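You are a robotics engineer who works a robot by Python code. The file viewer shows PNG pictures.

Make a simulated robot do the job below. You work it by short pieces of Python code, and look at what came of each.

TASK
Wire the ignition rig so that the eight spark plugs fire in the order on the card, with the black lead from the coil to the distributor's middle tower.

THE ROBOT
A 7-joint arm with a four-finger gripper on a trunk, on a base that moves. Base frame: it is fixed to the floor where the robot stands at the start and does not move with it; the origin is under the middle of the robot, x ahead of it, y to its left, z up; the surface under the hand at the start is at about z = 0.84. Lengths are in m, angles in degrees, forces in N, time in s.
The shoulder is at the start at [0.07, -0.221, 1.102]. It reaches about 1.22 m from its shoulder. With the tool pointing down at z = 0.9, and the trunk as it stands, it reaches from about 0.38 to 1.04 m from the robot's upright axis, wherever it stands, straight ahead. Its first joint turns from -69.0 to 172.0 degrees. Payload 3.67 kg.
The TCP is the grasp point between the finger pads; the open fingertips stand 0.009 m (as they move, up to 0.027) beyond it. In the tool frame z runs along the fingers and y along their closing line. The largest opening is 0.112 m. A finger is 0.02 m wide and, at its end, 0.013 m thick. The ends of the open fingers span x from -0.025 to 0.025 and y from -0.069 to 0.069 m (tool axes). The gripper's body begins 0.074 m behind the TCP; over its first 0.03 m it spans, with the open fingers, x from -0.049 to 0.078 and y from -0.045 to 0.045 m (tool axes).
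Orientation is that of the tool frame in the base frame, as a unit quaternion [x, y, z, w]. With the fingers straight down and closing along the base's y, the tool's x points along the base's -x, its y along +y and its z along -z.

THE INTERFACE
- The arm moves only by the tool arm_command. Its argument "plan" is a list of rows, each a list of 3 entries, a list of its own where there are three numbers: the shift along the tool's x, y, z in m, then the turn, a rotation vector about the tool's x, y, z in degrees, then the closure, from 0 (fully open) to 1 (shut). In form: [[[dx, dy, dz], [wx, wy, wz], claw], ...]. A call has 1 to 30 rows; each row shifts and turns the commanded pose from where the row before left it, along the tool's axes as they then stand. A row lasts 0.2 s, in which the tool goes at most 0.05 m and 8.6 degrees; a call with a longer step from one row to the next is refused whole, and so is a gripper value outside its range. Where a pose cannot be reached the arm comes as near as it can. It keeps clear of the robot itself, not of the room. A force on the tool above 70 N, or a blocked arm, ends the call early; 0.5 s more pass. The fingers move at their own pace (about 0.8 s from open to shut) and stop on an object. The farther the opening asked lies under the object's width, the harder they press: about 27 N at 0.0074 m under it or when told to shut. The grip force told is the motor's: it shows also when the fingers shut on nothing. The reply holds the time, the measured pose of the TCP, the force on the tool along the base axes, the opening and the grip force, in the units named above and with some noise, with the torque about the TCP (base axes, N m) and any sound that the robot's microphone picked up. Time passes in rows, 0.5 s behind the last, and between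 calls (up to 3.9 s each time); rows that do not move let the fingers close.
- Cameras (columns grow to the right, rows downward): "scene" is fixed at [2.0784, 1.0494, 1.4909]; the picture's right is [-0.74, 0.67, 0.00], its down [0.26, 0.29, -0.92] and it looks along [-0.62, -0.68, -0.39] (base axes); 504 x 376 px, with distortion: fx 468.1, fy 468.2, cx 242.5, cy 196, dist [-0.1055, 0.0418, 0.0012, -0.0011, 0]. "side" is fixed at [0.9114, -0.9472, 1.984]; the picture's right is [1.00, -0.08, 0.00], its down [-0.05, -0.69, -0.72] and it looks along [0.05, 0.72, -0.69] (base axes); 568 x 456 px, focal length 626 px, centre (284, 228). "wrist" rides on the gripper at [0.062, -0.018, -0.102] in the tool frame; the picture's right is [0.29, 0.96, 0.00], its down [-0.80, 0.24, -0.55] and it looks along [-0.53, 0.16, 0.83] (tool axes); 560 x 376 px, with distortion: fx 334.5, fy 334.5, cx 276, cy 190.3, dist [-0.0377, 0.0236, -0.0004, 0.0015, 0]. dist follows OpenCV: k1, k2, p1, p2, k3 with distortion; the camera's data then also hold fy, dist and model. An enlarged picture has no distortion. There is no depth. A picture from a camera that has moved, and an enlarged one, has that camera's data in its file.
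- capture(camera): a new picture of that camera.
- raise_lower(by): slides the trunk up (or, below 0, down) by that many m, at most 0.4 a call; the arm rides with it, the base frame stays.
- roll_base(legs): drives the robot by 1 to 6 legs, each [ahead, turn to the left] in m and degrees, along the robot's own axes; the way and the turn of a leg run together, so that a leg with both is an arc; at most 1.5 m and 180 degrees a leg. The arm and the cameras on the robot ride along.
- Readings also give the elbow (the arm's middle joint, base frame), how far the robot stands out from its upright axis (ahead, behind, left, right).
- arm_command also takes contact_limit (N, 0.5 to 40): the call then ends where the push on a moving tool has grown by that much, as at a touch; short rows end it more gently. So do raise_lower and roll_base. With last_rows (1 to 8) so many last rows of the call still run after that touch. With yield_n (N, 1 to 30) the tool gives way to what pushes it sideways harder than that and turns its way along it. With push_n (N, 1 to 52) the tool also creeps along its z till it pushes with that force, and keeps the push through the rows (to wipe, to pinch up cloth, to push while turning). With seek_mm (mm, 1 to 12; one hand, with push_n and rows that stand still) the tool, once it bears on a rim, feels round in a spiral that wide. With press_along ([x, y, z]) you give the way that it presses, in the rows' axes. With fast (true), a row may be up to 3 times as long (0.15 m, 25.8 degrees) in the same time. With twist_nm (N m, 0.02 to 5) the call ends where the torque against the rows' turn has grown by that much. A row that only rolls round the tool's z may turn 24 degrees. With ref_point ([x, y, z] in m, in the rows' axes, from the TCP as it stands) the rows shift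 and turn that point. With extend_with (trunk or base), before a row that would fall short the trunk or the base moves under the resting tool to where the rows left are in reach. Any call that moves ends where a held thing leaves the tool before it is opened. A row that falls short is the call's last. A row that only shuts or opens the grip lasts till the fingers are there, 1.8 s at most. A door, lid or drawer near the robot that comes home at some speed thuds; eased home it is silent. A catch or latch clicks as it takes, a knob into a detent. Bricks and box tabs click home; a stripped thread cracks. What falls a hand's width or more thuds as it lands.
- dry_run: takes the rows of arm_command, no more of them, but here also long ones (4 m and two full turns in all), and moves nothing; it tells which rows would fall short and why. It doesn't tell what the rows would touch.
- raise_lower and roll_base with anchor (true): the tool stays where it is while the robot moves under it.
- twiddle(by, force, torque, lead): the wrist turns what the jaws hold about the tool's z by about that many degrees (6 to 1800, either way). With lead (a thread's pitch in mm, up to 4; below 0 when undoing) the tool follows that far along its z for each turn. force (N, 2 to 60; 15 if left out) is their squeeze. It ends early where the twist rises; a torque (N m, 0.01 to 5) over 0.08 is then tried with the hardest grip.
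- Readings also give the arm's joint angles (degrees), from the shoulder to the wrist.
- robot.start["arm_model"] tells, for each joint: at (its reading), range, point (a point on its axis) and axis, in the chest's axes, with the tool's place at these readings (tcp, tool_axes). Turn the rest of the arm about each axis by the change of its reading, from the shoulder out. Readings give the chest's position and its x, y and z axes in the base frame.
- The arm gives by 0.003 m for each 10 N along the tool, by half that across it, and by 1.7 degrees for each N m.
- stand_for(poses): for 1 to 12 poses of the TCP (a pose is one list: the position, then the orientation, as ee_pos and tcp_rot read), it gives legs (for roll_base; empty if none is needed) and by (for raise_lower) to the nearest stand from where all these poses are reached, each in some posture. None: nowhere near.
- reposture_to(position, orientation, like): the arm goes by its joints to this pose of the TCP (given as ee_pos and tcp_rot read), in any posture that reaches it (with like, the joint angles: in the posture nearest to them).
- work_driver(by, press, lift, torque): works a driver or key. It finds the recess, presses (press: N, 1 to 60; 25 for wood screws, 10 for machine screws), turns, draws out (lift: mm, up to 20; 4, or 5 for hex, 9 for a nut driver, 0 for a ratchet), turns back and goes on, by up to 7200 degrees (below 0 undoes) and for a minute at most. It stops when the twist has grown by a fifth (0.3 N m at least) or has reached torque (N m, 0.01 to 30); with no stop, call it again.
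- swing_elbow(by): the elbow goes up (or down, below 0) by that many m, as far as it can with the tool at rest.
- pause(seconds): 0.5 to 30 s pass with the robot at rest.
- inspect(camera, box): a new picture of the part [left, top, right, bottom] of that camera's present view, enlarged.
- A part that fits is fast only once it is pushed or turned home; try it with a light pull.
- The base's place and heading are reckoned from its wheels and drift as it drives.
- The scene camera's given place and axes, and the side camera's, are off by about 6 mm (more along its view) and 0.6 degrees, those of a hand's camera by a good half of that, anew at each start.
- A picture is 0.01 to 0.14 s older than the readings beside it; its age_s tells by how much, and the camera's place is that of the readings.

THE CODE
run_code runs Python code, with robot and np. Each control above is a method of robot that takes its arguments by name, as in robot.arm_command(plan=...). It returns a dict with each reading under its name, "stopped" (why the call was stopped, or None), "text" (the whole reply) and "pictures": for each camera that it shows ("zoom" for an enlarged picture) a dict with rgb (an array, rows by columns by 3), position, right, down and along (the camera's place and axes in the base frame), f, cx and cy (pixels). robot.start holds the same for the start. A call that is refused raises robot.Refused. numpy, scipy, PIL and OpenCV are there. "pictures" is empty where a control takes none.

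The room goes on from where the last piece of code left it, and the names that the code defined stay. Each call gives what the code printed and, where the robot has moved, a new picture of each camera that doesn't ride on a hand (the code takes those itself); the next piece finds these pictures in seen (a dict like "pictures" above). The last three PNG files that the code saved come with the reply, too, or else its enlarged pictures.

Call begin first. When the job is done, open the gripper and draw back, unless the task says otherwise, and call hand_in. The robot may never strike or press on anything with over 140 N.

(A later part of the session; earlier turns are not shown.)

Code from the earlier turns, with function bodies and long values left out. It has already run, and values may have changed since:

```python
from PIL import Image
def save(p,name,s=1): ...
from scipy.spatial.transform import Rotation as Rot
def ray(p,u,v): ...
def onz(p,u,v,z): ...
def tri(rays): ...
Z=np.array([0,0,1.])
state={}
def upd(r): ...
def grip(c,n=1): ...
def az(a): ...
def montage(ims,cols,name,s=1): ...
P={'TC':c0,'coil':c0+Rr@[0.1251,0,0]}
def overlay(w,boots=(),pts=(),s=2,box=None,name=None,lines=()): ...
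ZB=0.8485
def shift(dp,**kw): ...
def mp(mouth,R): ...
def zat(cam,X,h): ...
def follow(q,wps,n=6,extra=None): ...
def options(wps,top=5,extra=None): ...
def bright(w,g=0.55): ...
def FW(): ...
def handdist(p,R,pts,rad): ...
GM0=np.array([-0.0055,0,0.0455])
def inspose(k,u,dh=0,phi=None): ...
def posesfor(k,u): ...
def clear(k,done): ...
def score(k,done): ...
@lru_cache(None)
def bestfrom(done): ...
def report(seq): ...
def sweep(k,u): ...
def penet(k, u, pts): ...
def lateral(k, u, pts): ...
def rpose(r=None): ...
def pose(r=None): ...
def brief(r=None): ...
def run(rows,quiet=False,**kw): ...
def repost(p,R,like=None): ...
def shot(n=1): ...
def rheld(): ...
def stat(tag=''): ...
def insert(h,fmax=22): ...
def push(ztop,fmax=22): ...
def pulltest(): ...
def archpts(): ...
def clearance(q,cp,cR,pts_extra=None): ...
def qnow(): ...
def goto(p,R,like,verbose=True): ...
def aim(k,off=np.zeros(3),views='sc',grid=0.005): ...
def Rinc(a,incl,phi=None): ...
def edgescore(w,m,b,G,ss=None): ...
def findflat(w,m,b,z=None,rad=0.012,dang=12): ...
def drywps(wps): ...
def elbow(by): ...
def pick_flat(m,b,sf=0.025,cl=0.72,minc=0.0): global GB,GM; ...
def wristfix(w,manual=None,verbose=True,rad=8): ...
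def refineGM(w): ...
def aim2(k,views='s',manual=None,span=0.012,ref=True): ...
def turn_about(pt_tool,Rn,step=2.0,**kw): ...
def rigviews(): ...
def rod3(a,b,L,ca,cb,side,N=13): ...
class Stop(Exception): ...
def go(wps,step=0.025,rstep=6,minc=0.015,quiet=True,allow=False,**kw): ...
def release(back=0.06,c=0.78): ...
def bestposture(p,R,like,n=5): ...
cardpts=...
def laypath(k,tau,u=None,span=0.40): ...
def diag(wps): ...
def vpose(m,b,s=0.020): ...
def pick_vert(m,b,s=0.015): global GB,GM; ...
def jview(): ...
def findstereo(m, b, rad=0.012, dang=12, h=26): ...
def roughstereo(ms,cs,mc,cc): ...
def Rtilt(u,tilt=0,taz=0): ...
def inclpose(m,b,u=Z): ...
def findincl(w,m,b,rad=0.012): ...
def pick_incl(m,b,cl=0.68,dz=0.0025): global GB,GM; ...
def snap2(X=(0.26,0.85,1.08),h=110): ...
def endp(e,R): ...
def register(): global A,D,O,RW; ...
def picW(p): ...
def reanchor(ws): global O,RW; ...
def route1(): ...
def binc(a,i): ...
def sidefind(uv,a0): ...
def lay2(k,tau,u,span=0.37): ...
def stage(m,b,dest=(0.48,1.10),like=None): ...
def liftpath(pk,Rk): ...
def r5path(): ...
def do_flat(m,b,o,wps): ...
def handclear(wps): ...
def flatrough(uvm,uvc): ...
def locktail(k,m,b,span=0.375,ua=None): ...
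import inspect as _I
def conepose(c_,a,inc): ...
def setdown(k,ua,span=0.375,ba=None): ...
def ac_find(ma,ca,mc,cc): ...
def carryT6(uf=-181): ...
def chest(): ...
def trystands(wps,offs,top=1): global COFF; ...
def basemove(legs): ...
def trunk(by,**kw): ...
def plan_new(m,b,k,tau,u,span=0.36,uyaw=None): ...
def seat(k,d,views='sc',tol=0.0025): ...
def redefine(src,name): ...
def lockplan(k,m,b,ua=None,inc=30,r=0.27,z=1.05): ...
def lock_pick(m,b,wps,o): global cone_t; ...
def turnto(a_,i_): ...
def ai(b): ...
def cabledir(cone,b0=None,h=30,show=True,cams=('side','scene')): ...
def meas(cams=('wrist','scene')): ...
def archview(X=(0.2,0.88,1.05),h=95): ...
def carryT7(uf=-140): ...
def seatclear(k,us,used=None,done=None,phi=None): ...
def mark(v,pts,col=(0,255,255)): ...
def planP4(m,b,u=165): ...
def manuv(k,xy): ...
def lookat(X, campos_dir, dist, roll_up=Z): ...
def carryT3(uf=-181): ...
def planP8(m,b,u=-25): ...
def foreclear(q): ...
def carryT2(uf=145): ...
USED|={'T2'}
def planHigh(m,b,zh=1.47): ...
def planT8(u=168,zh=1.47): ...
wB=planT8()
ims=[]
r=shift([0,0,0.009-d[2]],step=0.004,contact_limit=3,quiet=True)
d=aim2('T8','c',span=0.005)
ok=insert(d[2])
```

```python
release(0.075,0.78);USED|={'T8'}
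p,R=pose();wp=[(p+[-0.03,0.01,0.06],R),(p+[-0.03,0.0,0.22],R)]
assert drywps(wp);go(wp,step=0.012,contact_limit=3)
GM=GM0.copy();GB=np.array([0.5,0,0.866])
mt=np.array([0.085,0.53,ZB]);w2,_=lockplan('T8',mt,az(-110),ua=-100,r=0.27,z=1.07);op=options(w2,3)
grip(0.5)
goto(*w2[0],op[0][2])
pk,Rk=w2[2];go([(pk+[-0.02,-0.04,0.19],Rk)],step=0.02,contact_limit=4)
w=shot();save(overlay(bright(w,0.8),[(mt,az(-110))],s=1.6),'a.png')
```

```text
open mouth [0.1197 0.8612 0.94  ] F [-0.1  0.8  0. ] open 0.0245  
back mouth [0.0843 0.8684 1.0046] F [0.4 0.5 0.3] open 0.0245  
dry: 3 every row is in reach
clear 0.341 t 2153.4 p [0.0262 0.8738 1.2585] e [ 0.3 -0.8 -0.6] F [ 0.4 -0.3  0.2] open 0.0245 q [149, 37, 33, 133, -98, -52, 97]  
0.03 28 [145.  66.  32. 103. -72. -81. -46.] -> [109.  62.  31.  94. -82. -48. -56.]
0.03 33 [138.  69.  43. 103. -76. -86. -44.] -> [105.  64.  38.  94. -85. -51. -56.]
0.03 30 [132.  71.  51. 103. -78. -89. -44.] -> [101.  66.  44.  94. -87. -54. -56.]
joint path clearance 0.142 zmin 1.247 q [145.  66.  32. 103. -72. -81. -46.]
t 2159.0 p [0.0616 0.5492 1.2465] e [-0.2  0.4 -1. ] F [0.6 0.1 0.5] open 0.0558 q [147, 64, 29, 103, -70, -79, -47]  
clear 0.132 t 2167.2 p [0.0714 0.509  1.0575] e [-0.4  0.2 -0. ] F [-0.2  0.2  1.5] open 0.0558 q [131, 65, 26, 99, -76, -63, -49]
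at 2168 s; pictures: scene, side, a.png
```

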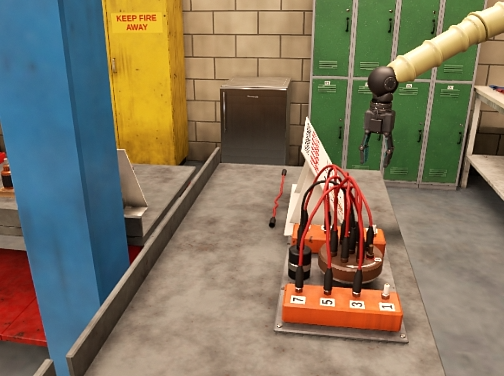

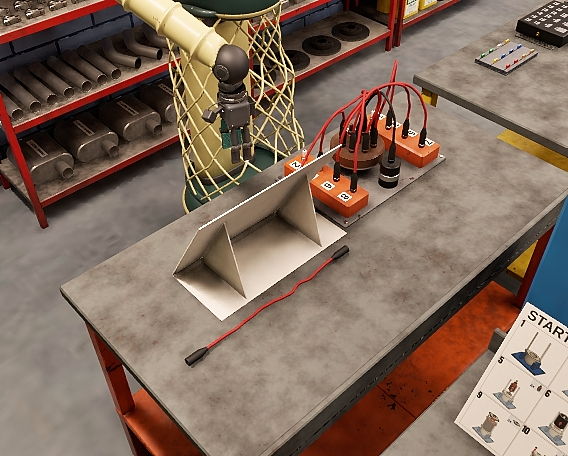

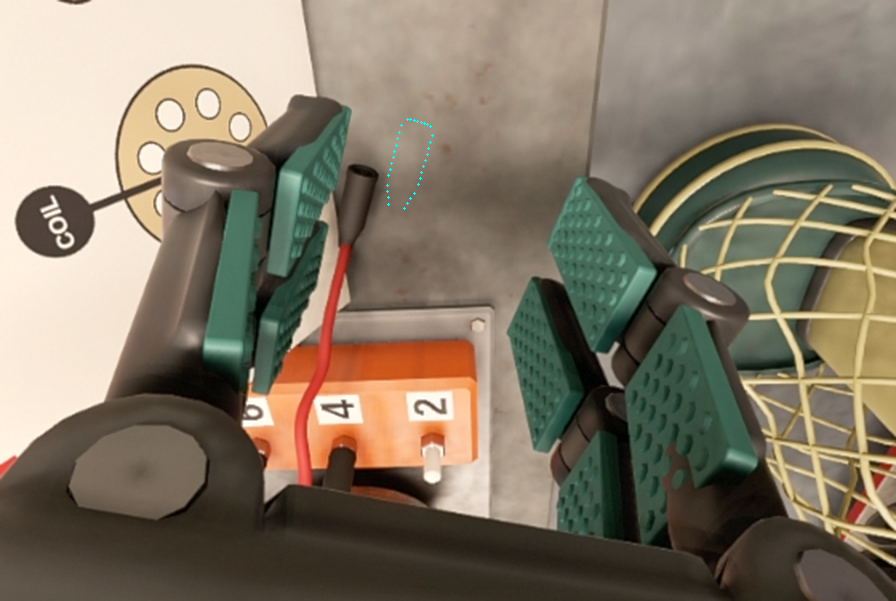

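```python
m=onz(w,363/1.6,172/1.6,ZB);k_=onz(w,347/1.6,245/1.6,ZB);b=(m-k_)/np.linalg.norm(m-k_)
m,b=findflat(w,m,b,ZB,rad=0.008);print('cone',m-b*0.055)
print('card foot',onz(w,305/1.6,5/1.6,0.84),onz(w,351/1.6,300/1.6,0.84),'plate',onz(w,492/1.6,307/1.6,0.845))
wa=w
p,R=pose();Xc=np.array([0.12,0.65,0.92])
Rb=Rot.from_rotvec(az(-100)*np.radians(35)).as_matrix()@R;pb=Xc+Rb@R.T@(p+[0.03,0.03,0]-Xc);print(pb,handdist(pb,Rb,cardpts,0),follow(qnow(),[(pb,Rb)])[:2])
go([(pb,Rb)],step=0.015,rstep=3,contact_limit=3);wb=shot()
montage([overlay(bright(wa,0.8),[(m,b)],s=2,box=[100,50,400,330]),overlay(bright(wb,0.8),[(m,b)],s=2,box=[100,50,400,330])],2,'a.png')
```

```text
flat boot [0.1207 0.5549 0.8485] az -110.6 score 0.41
cone [0.1401 0.6063 0.8485]
card foot [0.1404 0.4654 0.84  ] [0.1439 0.653  0.84  ] plate [0.0428 0.662  0.845 ]
[0.0238 0.5526 1.0334] 0.1699625889245165 (np.float64(0.1401386226682412), np.float64(20.500463699091256))
clear 0.156 t 2170.9 p [0.0237 0.5539 1.0335] e [-0.1  1.1  0.1] F [ 0.2 -0.2  0.5] open 0.0558 q [141, 85, 18, 124, -132, -50, -16]
at 2171 s; pictures: scene, side, a.png
```

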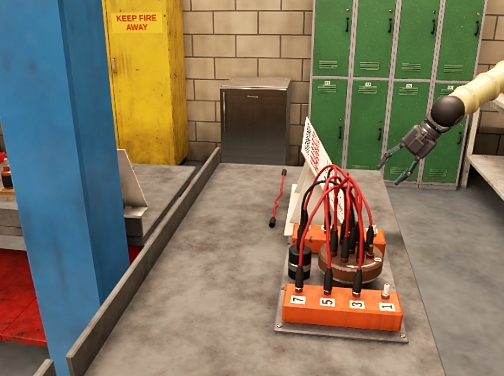

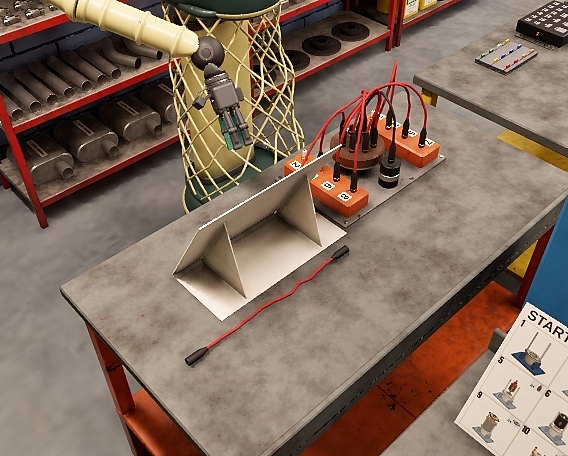

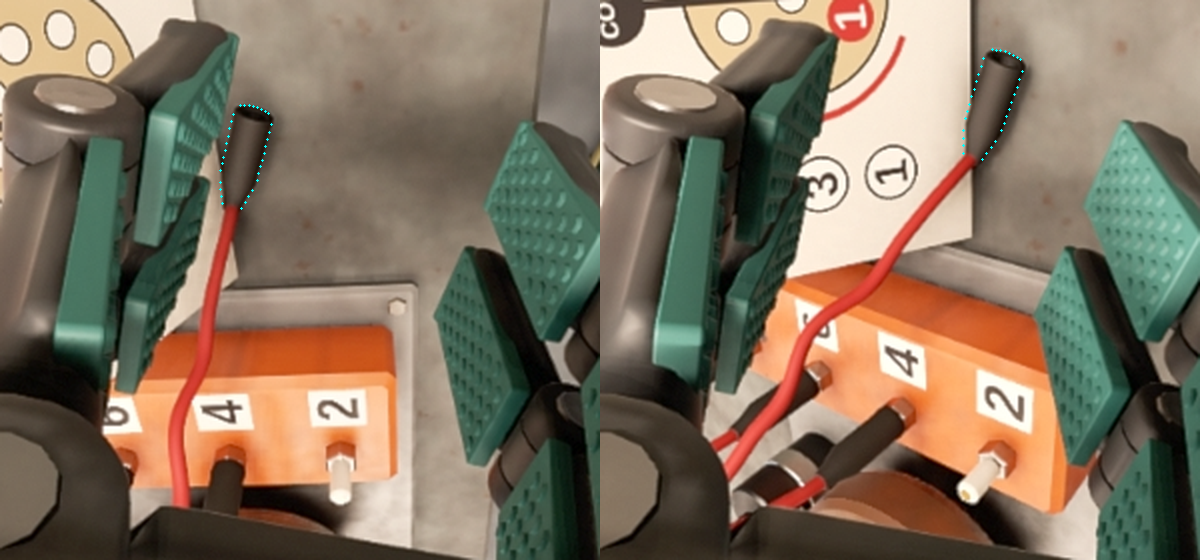

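```python
def dens(pl,n=200):
    pl=np.array(pl,float);s=np.r_[0,np.cumsum(np.linalg.norm(np.diff(pl,axis=0),axis=1))];t=np.linspace(0,s[-1],n);return np.c_[np.interp(t,s,pl[:,0]),np.interp(t,s,pl[:,1])]
A_=[(231,210),(220,260),(209,310),(203,360),(192,390),(178,420),(177,460),(181,505)]
B_=[(975,158),(940,195),(900,240),(870,285),(840,305),(812,328),(797,365),(780,400),(752,435),(728,472)]
cv=lambda q,ox:((q[0]-ox+.5)/2-.5+100,(q[1]+.5)/2-.5+50)
Bd=dens([cv(q,600) for q in B_]);CAB=[]
for q in A_:
    ra=ray(wa,*cv(q,0));best=min(((tri([ra,ray(wb,*u)]),u) for u in Bd),key=lambda t:t[0][1][0]);CAB.append(best[0][0]);print(q,best[0][0].round(3),round(best[0][1][0],4))
save(snap2((0.12,0.72,0.98),70),'a.png')
```

```text
(231, 210) [0.14  0.607 0.848] 0.0
(220, 260) [0.144 0.619 0.877] 0.0
(209, 310) [0.147 0.632 0.901] 0.0002
(203, 360) [0.149 0.646 0.922] 0.0002
(192, 390) [0.151 0.649 0.94 ] 0.0001
(178, 420) [0.157 0.655 0.952] 0.0
(177, 460) [0.157 0.667 0.964] 0.0002
(181, 505) [0.154 0.677 0.98 ] 0.0001
at 2171 s; pictures: a.png
```

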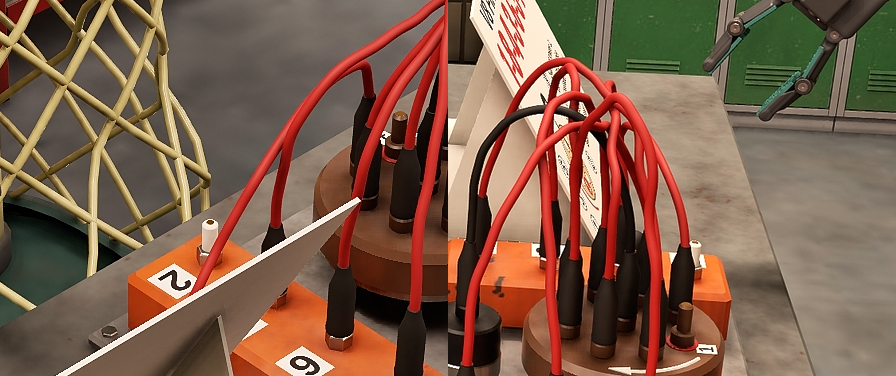

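```python
card2=np.array([[0.141+(0.30-0.141)*s,y_,0.84+0.267*s] for s in np.linspace(0,1,40) for y_ in np.linspace(0.215,0.653,60)])
C=np.array([0.156,0.665,0.963])
R0=Rinc(-93,42,90);Rs=Rot.from_rotvec(R0[:,0]*np.radians(20)).as_matrix()@R0;print(Rs[:,2])
ps=C-Rs@np.array([0,0,0.012])
ws=[(ps-Rs[:,2]*0.09,Rs),(ps-Rs[:,2]*0.04,Rs),(ps,Rs),(ps+[-0.085,-0.03,0.0],Rs)]
print([round(float(handdist(p_,R_,card2,0)),3) for p_,R_ in ws]);handclear(ws);f=follow(qnow(),ws);print(f[:2])
grip(0.70)
go(ws[:2],step=0.012,rstep=3,contact_limit=3)
w=shot();save(overlay(bright(w,0.8),[(m,b)],pts=CAB[1:],s=1.6),'a.png')
print([(Rs.T@(x_-ps)).round(3) for x_ in CAB[3:]])
```

```text
[ 0.3745  0.61   -0.6983]
[0.077, 0.043, 0.016, 0.089]
hand to arches mm [94, 57, 30, 30]
(np.float64(0.02675396604808747), np.float64(25.757925614893452))
clear 0.047 t 2179.2 p [0.1369 0.6337 0.9988] e [ 0.3  0.4 -0.4] F [-0.7  0.7 -0.7] open 0.0334 q [107, 70, 43, 97, -33, -31, -97]  
[array([0.041, 0.012, 0.027]), array([0.028, 0.006, 0.017]), array([ 0.015, -0.   ,  0.014]), array([-0.003, -0.   ,  0.013]), array([-0.02 ,  0.001,  0.007])]
at 2180 s; pictures: scene, side, a.png
```

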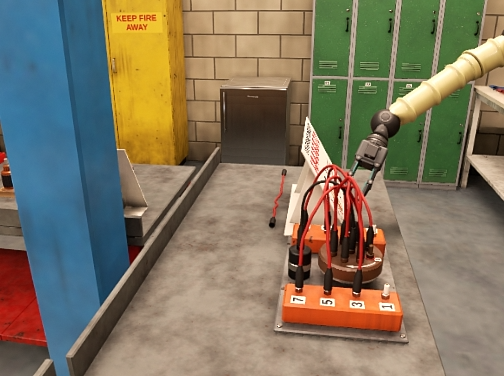

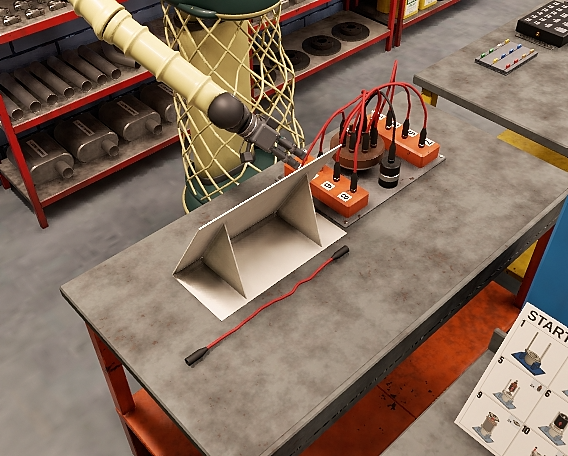

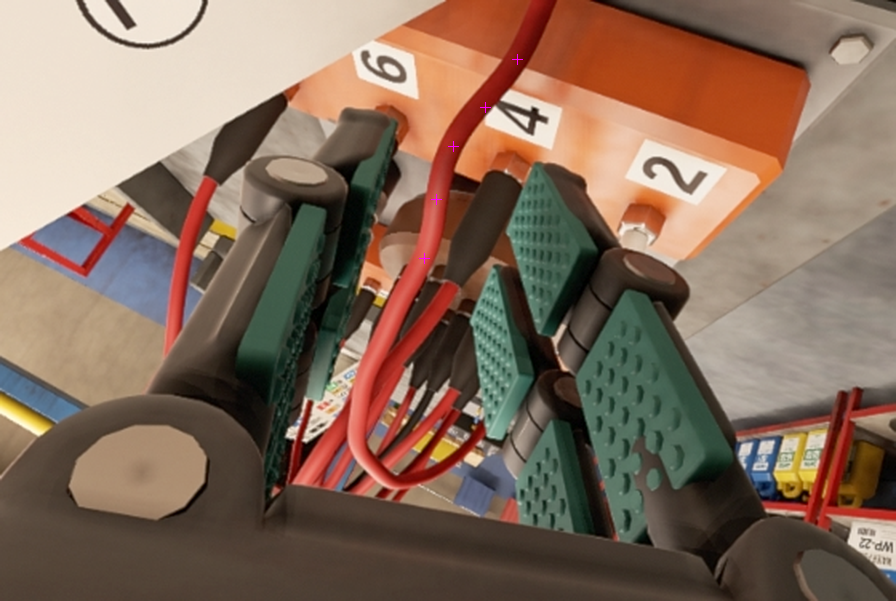

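```python
go([ws[2]],step=0.005,contact_limit=2.5)
grip(0.89,2);print(state['r']['opening'])
go([(ps+[-0.04,-0.02,0.008],Rs),(ps+[-0.095,-0.04,0.0],Rs)],step=0.005,contact_limit=2.5)
upd(robot.pause(seconds=1));w=shot();ims=[bright(w,0.8)['rgb']]
grip(0.66,2)
go([(pose()[0]-Rs[:,2]*0.07,Rs)],step=0.008,contact_limit=2.5)
go([(np.array([0.05,0.50,1.06]),Rinc(-100,0,90))],step=0.012,rstep=3,contact_limit=3)
w=shot();ims.append(bright(w,0.8)['rgb']);montage(ims,2,'a.png')
```

```text
clear 0.027 t 2181.8 p [0.1503 0.6587 0.9706] e [-1.   0.8 -0.6] F [ 0.1 -0.5 -0.5] open 0.0334 q [103, 66, 45, 95, -30, -28, -99]  
0.0125
clear 0.104 t 2188.0 p [0.0569 0.6178 0.9705] e [ 0.3  0.1 -0.7] F [ 0.3 -0.4 -0.1] open 0.0125 q [110, 78, 38, 104, -39, -29, -98]  
clear 0.15 t 2193.5 p [0.0301 0.5747 1.0207] e [-0.2 -0.3  0.5] F [-0.3 -0.3 -0.2] open 0.0374 q [119, 87, 38, 106, -48, -39, -91]  
clear 0.153 t 2197.4 p [0.0492 0.4992 1.0612] e [-0.7 -0.7  1. ] F [ 0.3 -1.1 -1.3] open 0.0374 q [128, 72, 34, 101, -82, -69, -58]
at 2198 s; pictures: scene, side, a.png
```

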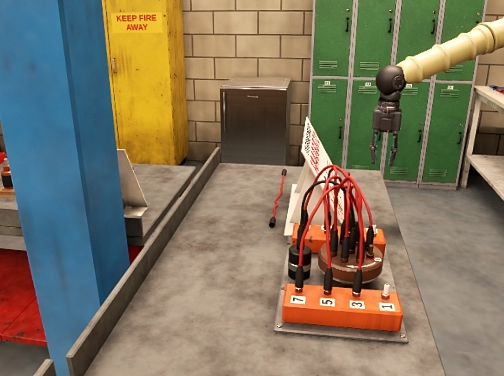

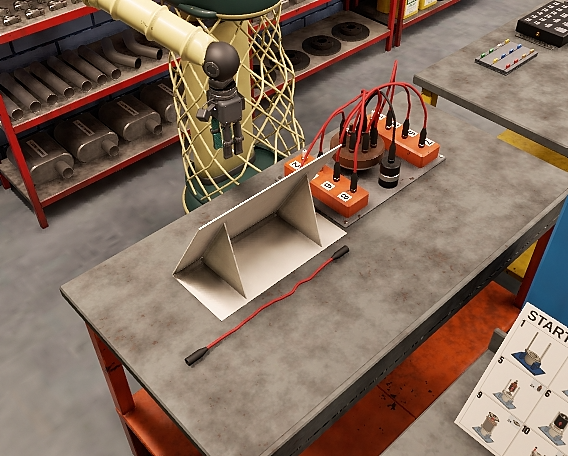

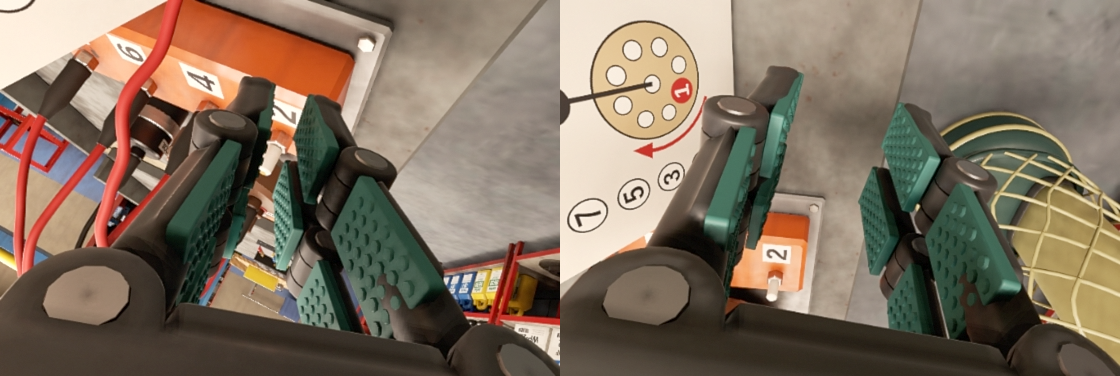

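```python
grip(0.5)
go([(np.array([0.085,0.51,1.06]),Rinc(-110,0,90))],step=0.012,rstep=3,contact_limit=3)
wa=shot();m,b=findflat(wa,m,b,ZB,rad=0.02,dang=21)
save(overlay(bright(wa,0.8),[(m,b)],pts=CAB[1:],s=1.6),'a.png')
```

```text
clear 0.123 t 2200.5 p [0.0854 0.5091 1.059 ] e [ 0.4 -0.7 -0.8] F [-0.   0.1  0. ] open 0.0558 q [125, 66, 35, 97, -78, -67, -49]  
flat boot [0.1225 0.5547 0.8485] az -110.5 score 0.41
at 2201 s; pictures: scene, side, a.png
```

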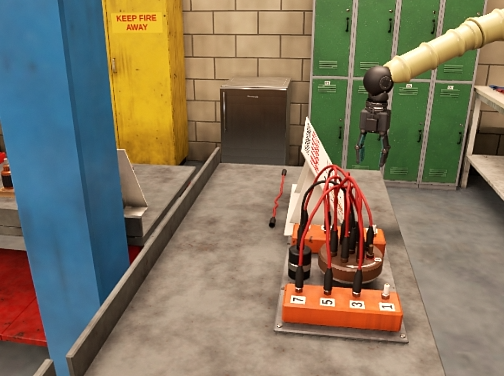

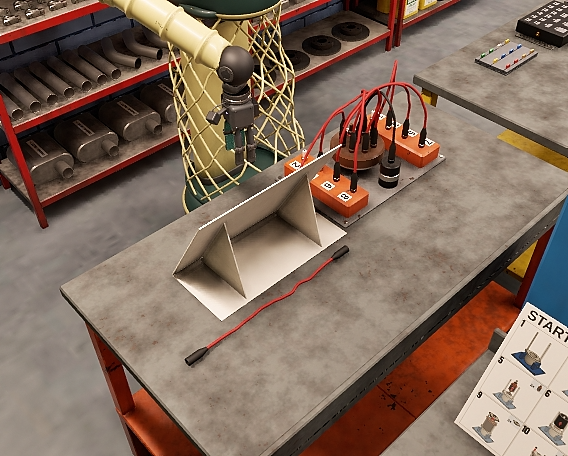

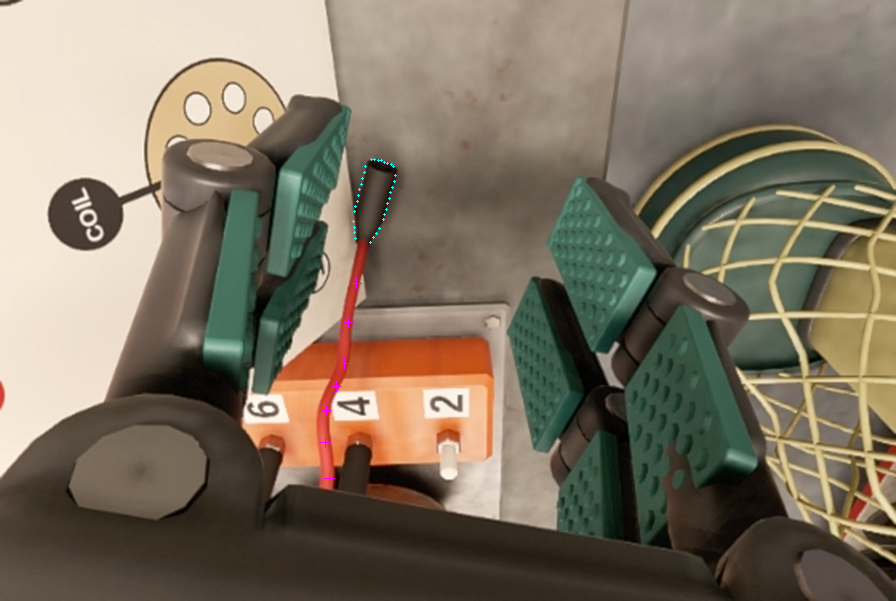

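```python
grip(0.70)
ps=C+[0.001,0,0]-Rs@np.array([0,0,0.009]);print(handdist(ps,Rs,card2,0))
go([(ps-Rs[:,2]*0.09,Rs),(ps-Rs[:,2]*0.04,Rs)],step=0.012,rstep=3,contact_limit=3)
go([(ps,Rs)],step=0.005,contact_limit=2.5)
grip(0.965,3);print(state['r']['opening'],[ (k,v) for k,v in state['r'].items() if 'grip' in k])
w=shot();ims=[bright(w,0.8)['rgb']]
go([(ps+[-0.02,-0.008,0.012],Rs)],step=0.004,contact_limit=2.5)
w=shot();ims.append(bright(w,0.8)['rgb']);montage(ims,2,'a.png')
```

```text
0.013467391346026106
clear 0.046 t 2208.7 p [0.1369 0.6342 0.9975] e [-1.4 -0.7  0.2] F [ 0.1  0.7 -0.7] open 0.0335 q [102, 71, 51, 96, -39, -32, -93]  
clear 0.027 t 2211.1 p [0.1526 0.6611 0.9689] e [-0.8  1.3 -0.3] F [ 0.1  0.3 -0.2] open 0.0335 q [98, 68, 52, 95, -37, -29, -94]  
0.006 [('grip_force', 7.7)]
clear 0.044 t 2214.4 p [0.1335 0.6522 0.981 ] e [-0.1  0.6 -0.2] F [-0.5  0.2 -0.6] open 0.006 q [101, 70, 50, 97, -38, -30, -93]
at 2215 s; pictures: scene, side, a.png
```

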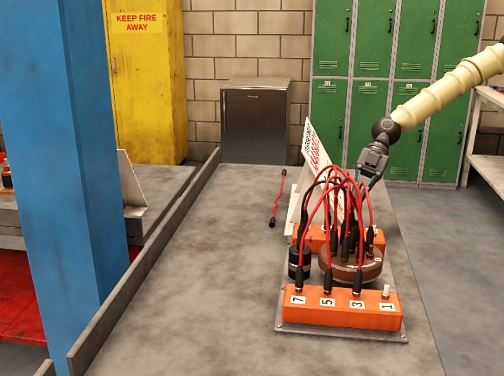

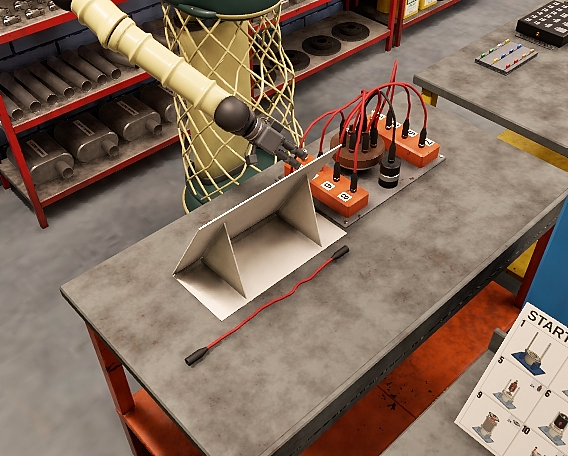

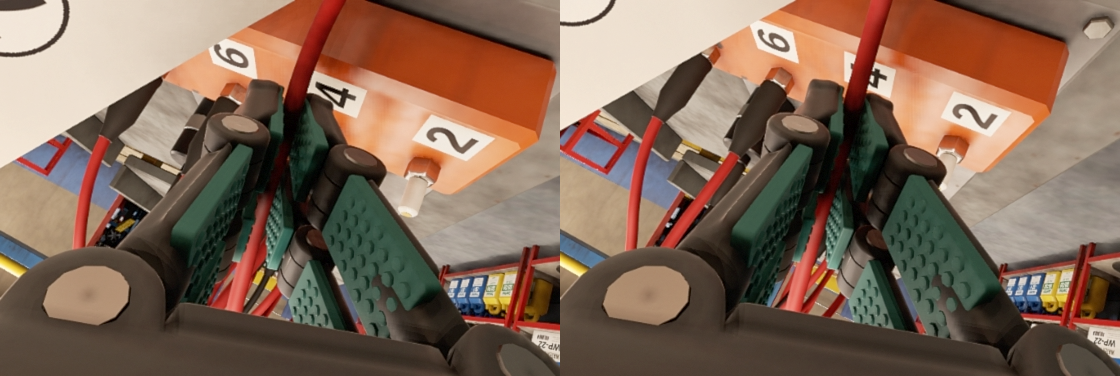

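```python
ct=np.array([0,0,0.009]);cp_=lambda X,R:(np.array(X)-R@ct,R)
seq=[cp_([0.125,0.657,1.035],Rs),cp_([0.07,0.642,1.04],Rinc(-95,22,90)),cp_([0.07,0.642,0.995],Rinc(-95,22,90)),cp_([0.07,0.655,0.955],Rinc(-95,40,90))]
print([round(float(handdist(p_,R_,card2,0)),3) for p_,R_ in seq]);handclear(seq);assert drywps(seq)
ims=[];sv=lambda:zat('scene',(0.08,0.6,0.93),60)['rgb'][:,100:404]
go(seq[:2],step=0.006,rstep=2,contact_limit=2.5);upd(robot.pause(seconds=1));ims.append(sv())
go(seq[2:3],step=0.004,rstep=2,contact_limit=2.5);ims.append(sv())
montage(ims,2,'a.png')
```

```text
[0.077, 0.13, 0.107, 0.084]
hand to arches mm [41, 48, 81, 72]
dry: 4 every row is in reach
clear 0.132 t 2221.3 p [0.0692 0.6381 1.048 ] e [-0.4 -0.4 -0.3] F [0.6 0.1 0. ] open 0.006 q [124, 67, 35, 104, -60, -54, -68]  
clear 0.111 t 2225.3 p [0.0689 0.6381 1.0025] e [-0.7 -0.4 -0.7] F [-0.1  0.2 -0.3] open 0.006 q [119, 66, 36, 102, -60, -51, -70]
at 2225 s; pictures: scene, side, a.png
```

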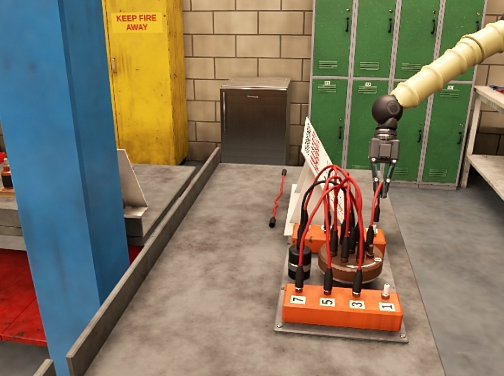

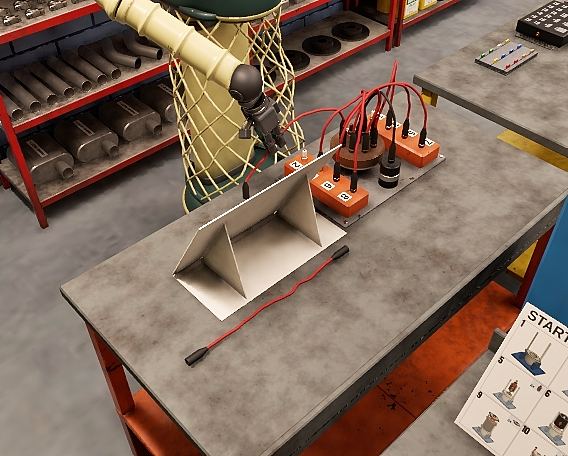

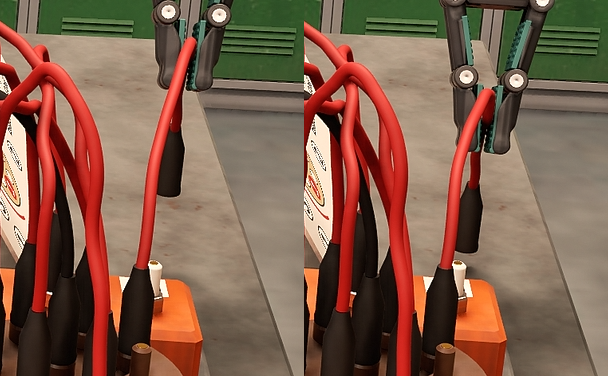

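```python
a=zat('side',(0.05,0.53,0.89),40);c=zat('scene',(0.05,0.53,0.89),50)
save(np.hstack([a['rgb'][40:416],c['rgb']]),'b.png')
ims=[]
go([cp_([0.075,0.642,0.978],Rinc(-95,22,90))],step=0.004,rstep=2,contact_limit=2.5);ims.append(sv())
go([cp_([0.075,0.655,0.965],Rinc(-95,32,90))],step=0.004,rstep=2,contact_limit=2.5);ims.append(sv())
montage(ims,2,'a.png')
```

```text
clear 0.097 t 2227.1 p [0.0749 0.6398 0.9849] e [ 0.2  1.2 -1.4] F [ 1.2  1.6 -0.7] open 0.006 q [116, 65, 36, 101, -60, -49, -71]  
clear 0.092 t 2229.0 p [0.0747 0.6505 0.9719] e [ 0.1  0.2 -0.6] F [-0.2  0.3 -0.3] open 0.006 q [110, 67, 41, 98, -49, -48, -82]
at 2229 s; pictures: scene, side, b.png, a.png
```

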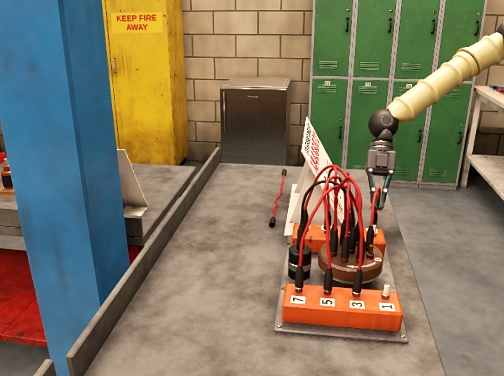

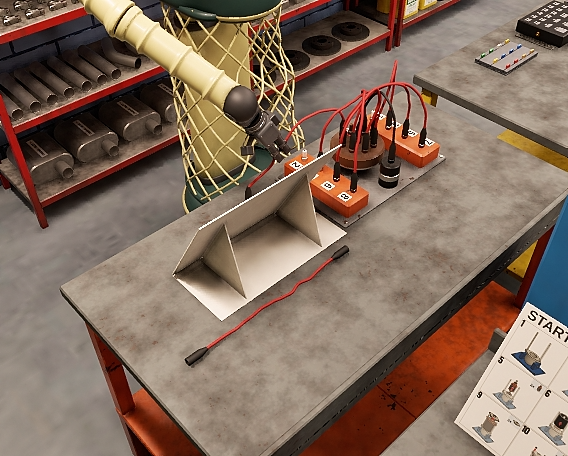

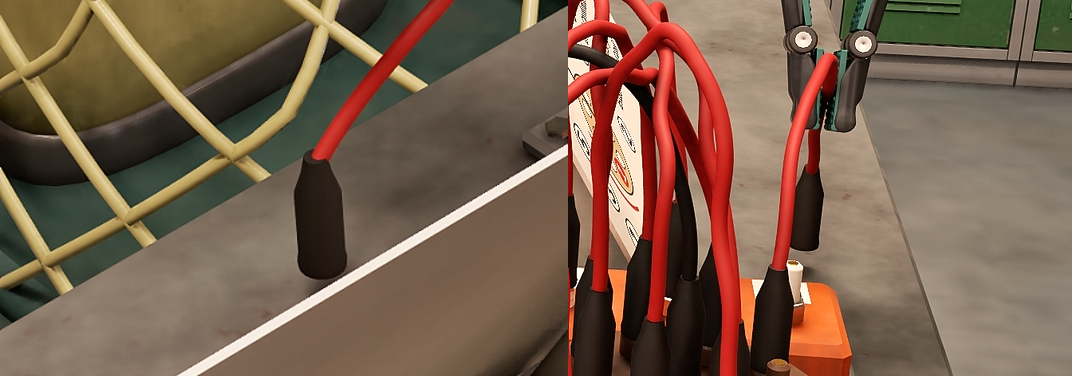

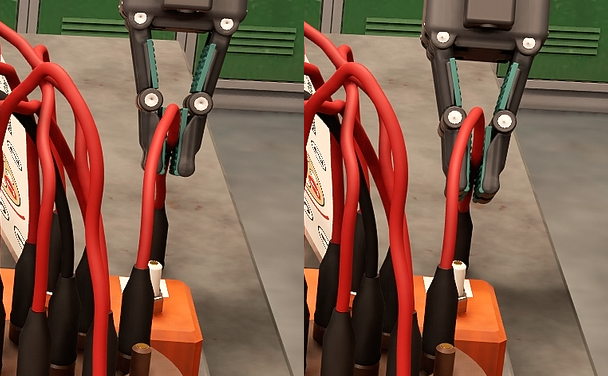

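```python
def tv():
    a=zat('side',(0.06,0.56,0.89),40);c=zat('scene',(0.06,0.56,0.89),40);return np.hstack([a['rgb'][40:416],c['rgb'][:,100:404]])
i0=tv()
seq=[cp_([0.07,0.675,0.962],Rinc(-95,40,90))];print(handdist(*seq[0],np.array([P['P2']+[0,0,-z_] for z_ in (0,0.01,0.02,0.03)]),0.006))
go(seq,step=0.004,rstep=2,contact_limit=2.5)
save(np.vstack([i0,tv()]),'a.png')
```

```text
0.03491748435057562
clear 0.101 t 2230.4 p [0.0692 0.6692 0.9673] e [-0.3 -0.  -1.3] F [ 0.  -0.1 -0.1] open 0.006 q [105, 68, 45, 98, -40, -47, -89]
at 2230 s; pictures: scene, side, a.png
```

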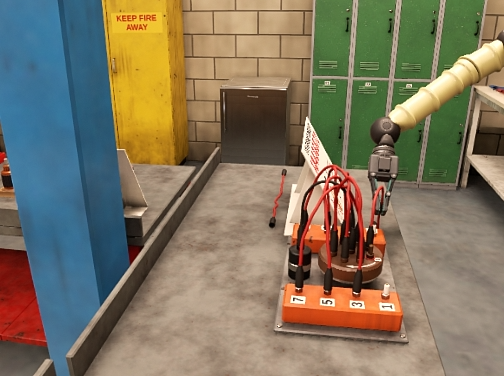

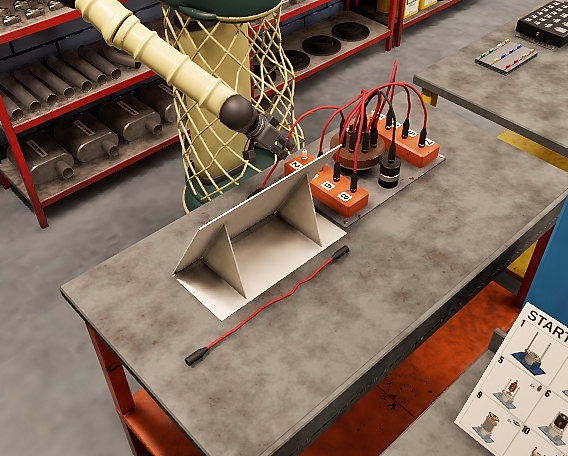

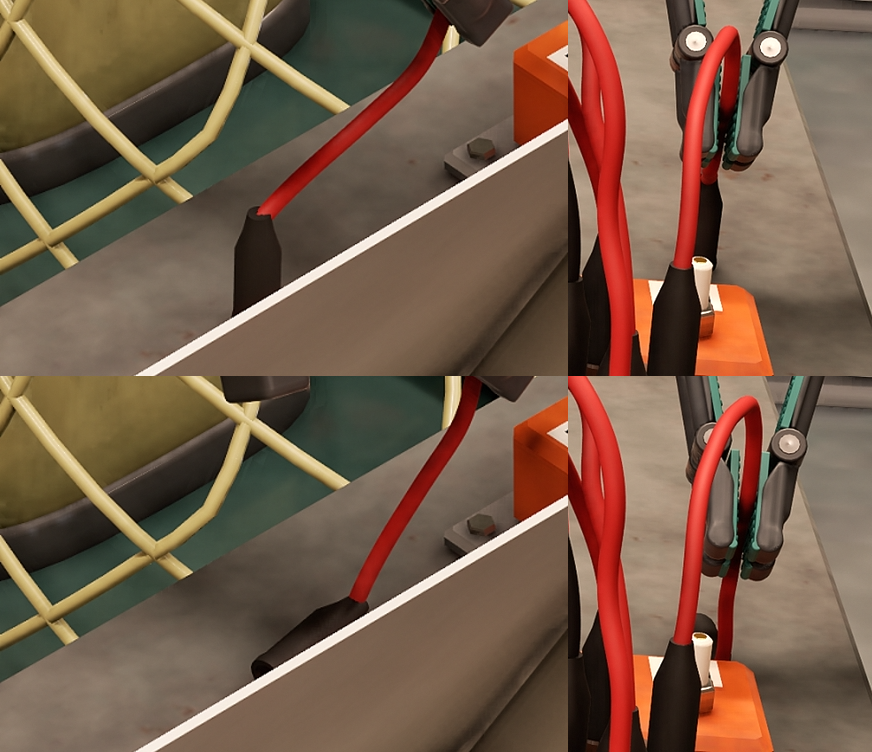

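```python
go([cp_([0.068,0.655,0.950],Rinc(-95,38,90))],step=0.004,rstep=2,contact_limit=2.5)
grip(0.66,2);upd(robot.pause(seconds=1))
p,R=pose();go([(p-R[:,2]*0.07,R)],step=0.006,contact_limit=2.5)
grip(0.5)
go([(np.array([0.06,0.50,1.05]),Rinc(-100,0,90))],step=0.012,rstep=3,contact_limit=3)
w=shot();save(bright(w,0.8)['rgb'],'a.png')
```

```text
clear 0.092 t 2232.1 p [0.0673 0.6492 0.9563] e [-0.2 -0.2 -0.6] F [-0.9  0.3  0.4] open 0.006 q [105, 69, 44, 97, -41, -48, -90]  
clear 0.12 t 2237.1 p [0.0638 0.6066 1.011 ] e [ 0.1  0.1 -0.8] F [-1.3 -0.1  0.5] open 0.0379 q [112, 73, 44, 96, -43, -55, -89]  
clear 0.14 t 2242.7 p [0.0597 0.4993 1.0485] e [-0.2 -0.6 -1.2] F [-0.3 -0.2  0. ] open 0.056 q [128, 70, 33, 100, -81, -68, -58]
at 2243 s; pictures: scene, side, a.png
```

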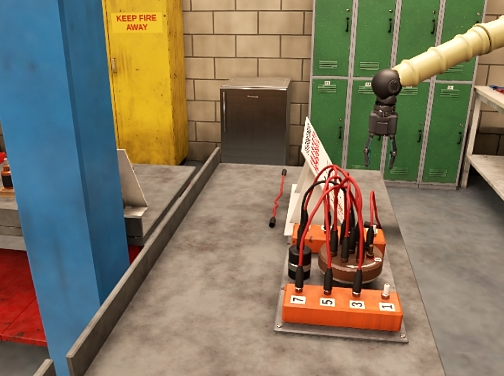

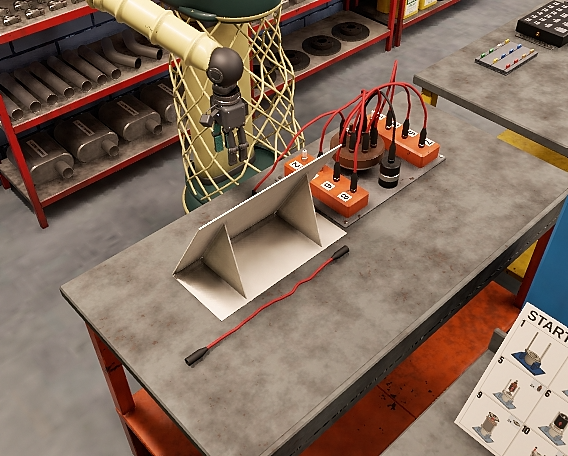

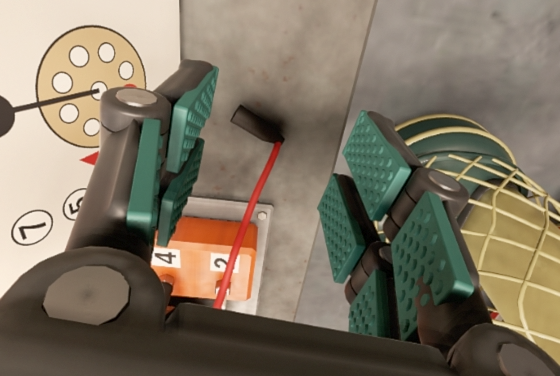

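```python
m=onz(w,237,115,ZB);k_=onz(w,282,138,ZB);b=(m-k_)/np.linalg.norm(m-k_)
m,b=findflat(w,m,b,ZB,rad=0.008);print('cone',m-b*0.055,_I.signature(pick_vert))
GM=GM0.copy();GB=np.array([0.5,0,0.866])
w2,ua=lockplan('T8',m,b,ua=-102,r=0.27,z=1.07)
f=follow(qnow(),[(w2[1][0]+[0,0,0.1],w2[1][1])]+w2[1:]);print(f[:2]);print(np.array(f[2]).astype(int))
print([round(float(handdist(p_,R_,card2,0)),3) for p_,R_ in w2])
save(overlay(bright(w,0.8),[(m,b)],s=2,box=[150,40,400,260]),'a.png')
```

```text
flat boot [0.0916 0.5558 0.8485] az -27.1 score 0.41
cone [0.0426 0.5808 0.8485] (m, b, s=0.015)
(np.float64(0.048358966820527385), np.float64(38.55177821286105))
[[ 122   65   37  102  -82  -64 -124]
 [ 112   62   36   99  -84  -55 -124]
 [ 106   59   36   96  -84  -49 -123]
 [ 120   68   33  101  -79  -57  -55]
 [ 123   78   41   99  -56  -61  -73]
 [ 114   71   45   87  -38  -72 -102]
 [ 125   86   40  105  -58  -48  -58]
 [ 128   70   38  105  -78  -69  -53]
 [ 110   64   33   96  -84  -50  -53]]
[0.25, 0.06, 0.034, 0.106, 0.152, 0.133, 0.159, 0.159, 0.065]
at 2243 s; pictures: a.png
```

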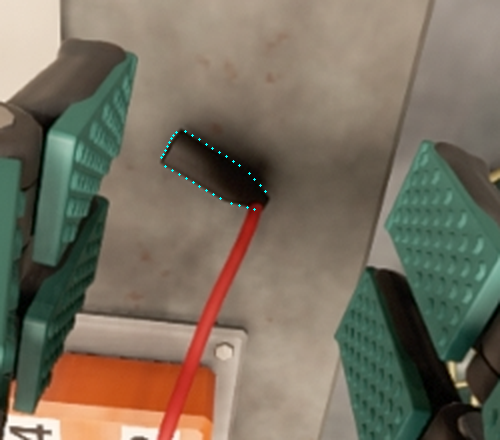

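```python
go([(w2[1][0]+[0,0,0.11],w2[1][1])],step=0.015,rstep=4,contact_limit=3);grip(0.70)
go([w2[1]],step=0.012,contact_limit=3)
w=shot();m,b=findflat(w,m,b,ZB,rad=0.010);pick_vert(m,b);cone_t=GM-GB*0.052
c0=pose()[0]+pose()[1]@cone_t
go([conepose(c0+[0.005,0,0.03],ai(b)[0],0),conepose(c0+[0.015,0,0.07],-70,3),conepose([0.062,0.58,0.97],-102,8),conepose(P['T8']*[1,1,0]+az(-102)*0.27+Z*1.07,-102,30)],step=0.01,rstep=3,contact_limit=3)
cb=meas(('wrist','side'))
```

```text
clear 0.123 t 2247.4 p [0.0736 0.5653 1.0383] e [-0.2  0.3  0.6] F [ 0.7 -0.1  0.1] open 0.056 q [123, 65, 37, 103, -81, -65, -124]  
clear 0.07 t 2252.8 p [0.0738 0.5664 0.9265] e [-0.   1.2 -0.8] F [-0.6  0.6  0.4] open 0.0343 q [112, 62, 36, 99, -84, -55, -123]  
flat boot [0.0914 0.5559 0.8485] az -27.7 score 0.39
clear 0.048 t 2255.4 p [0.0792 0.5637 0.8861] e [ 0.8  0.6 -1.1] F [ 0.3 -0.8 -0.2] open 0.0343 q [108, 60, 35, 96, -83, -51, -124]  
flat boot [0.0911 0.5557 0.8485] az -27.8 score 0.33
t 2258.4 p [0.0765 0.5643 0.8674] e [-1.2  1.6 -0. ] F [1.  0.7 0.1] open 0.0343 q [105, 58, 35, 95, -84, -48, -123]  stopped in row 6: the force on the tool changed by as much as was asked; the commanded pose now lies on the row's line, as far along as the tool got
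tip z 0.8404
open 0.0182
clear 0.151 t 2272.0 p [0.0557 0.5531 1.0675] e [-0.9 -0.9 -0.4] F [ 0.7 -0.2  0.3] open 0.0182 q [123, 77, 39, 98, -55, -59, -75]  
wrist fit 0.56; side fit 0.97; cable -> boot dir az -121.1 incl 23.3 kink 18.3
at 2273 s; pictures: scene, side, a.png
```

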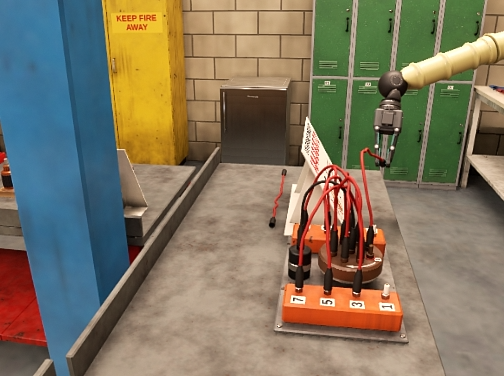

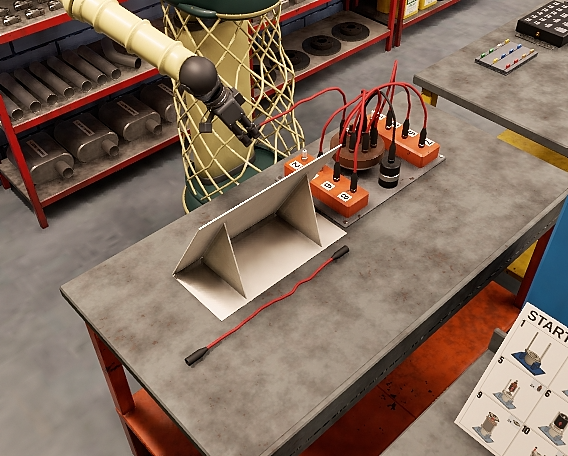

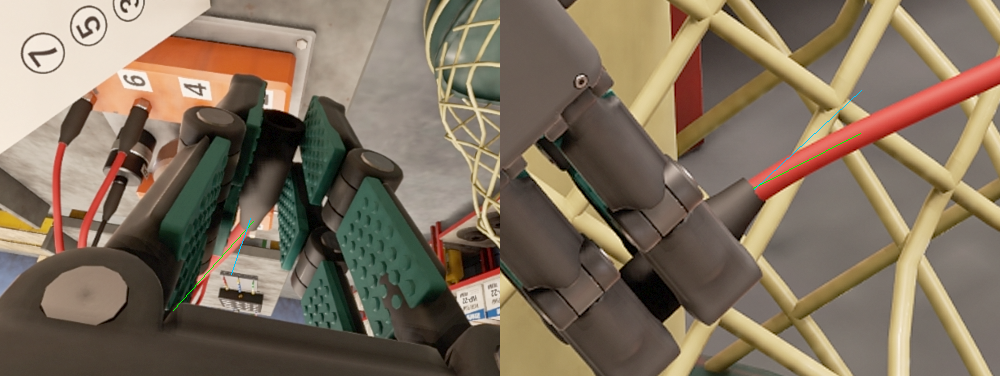

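```python
turnto(-123,29);cb=meas(('wrist','side'))
turnto(-104,6);cb=meas(('wrist','side'))
```

```text
wrist fit 0.98; side fit 0.97; cable -> boot dir az -115.4 incl 17.6 kink 13.4
wrist fit 0.93; side fit 0.97; cable -> boot dir az -111.9 incl 15.0 kink 11.9
at 2281 s; pictures: scene, side, a.png
```

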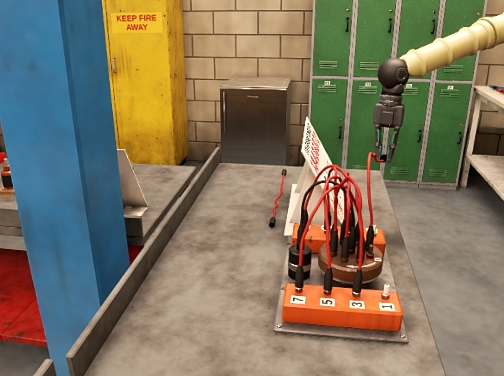

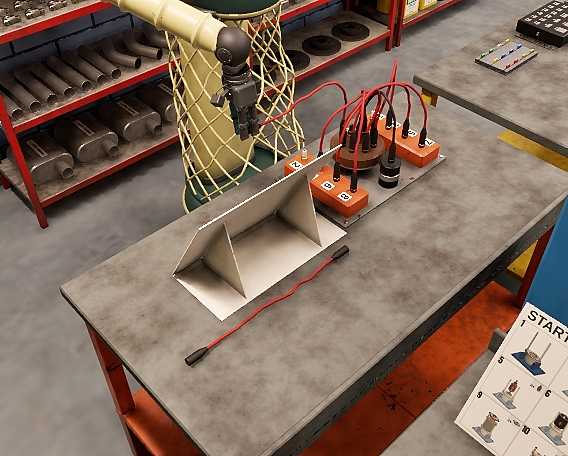

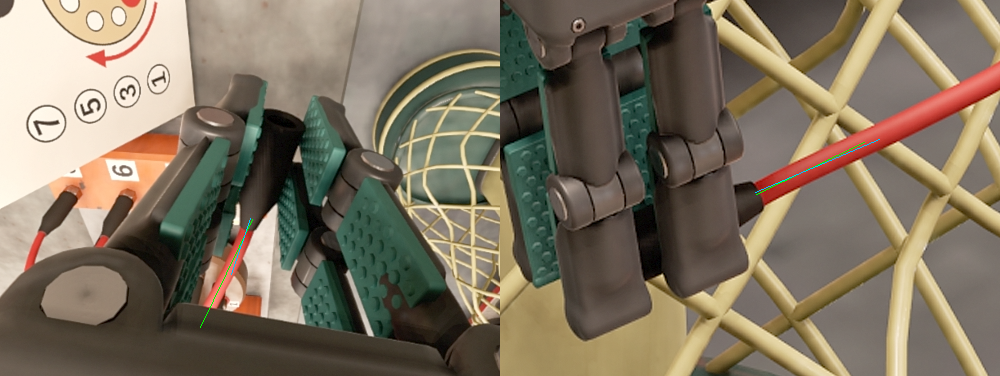

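```python
turnto(-110,18);upd(robot.pause(seconds=0.7))
turnto(-110,48);cb=meas(('wrist','side'));i1=Image.open('a.png').copy()
turnto(-108,5)
save(np.array(i1),'a.png')
```

```text
wrist fit 0.86; side fit 0.96; cable -> boot dir az -121.0 incl 40.8 kink 10.6
at 2293 s; pictures: scene, side, a.png
```

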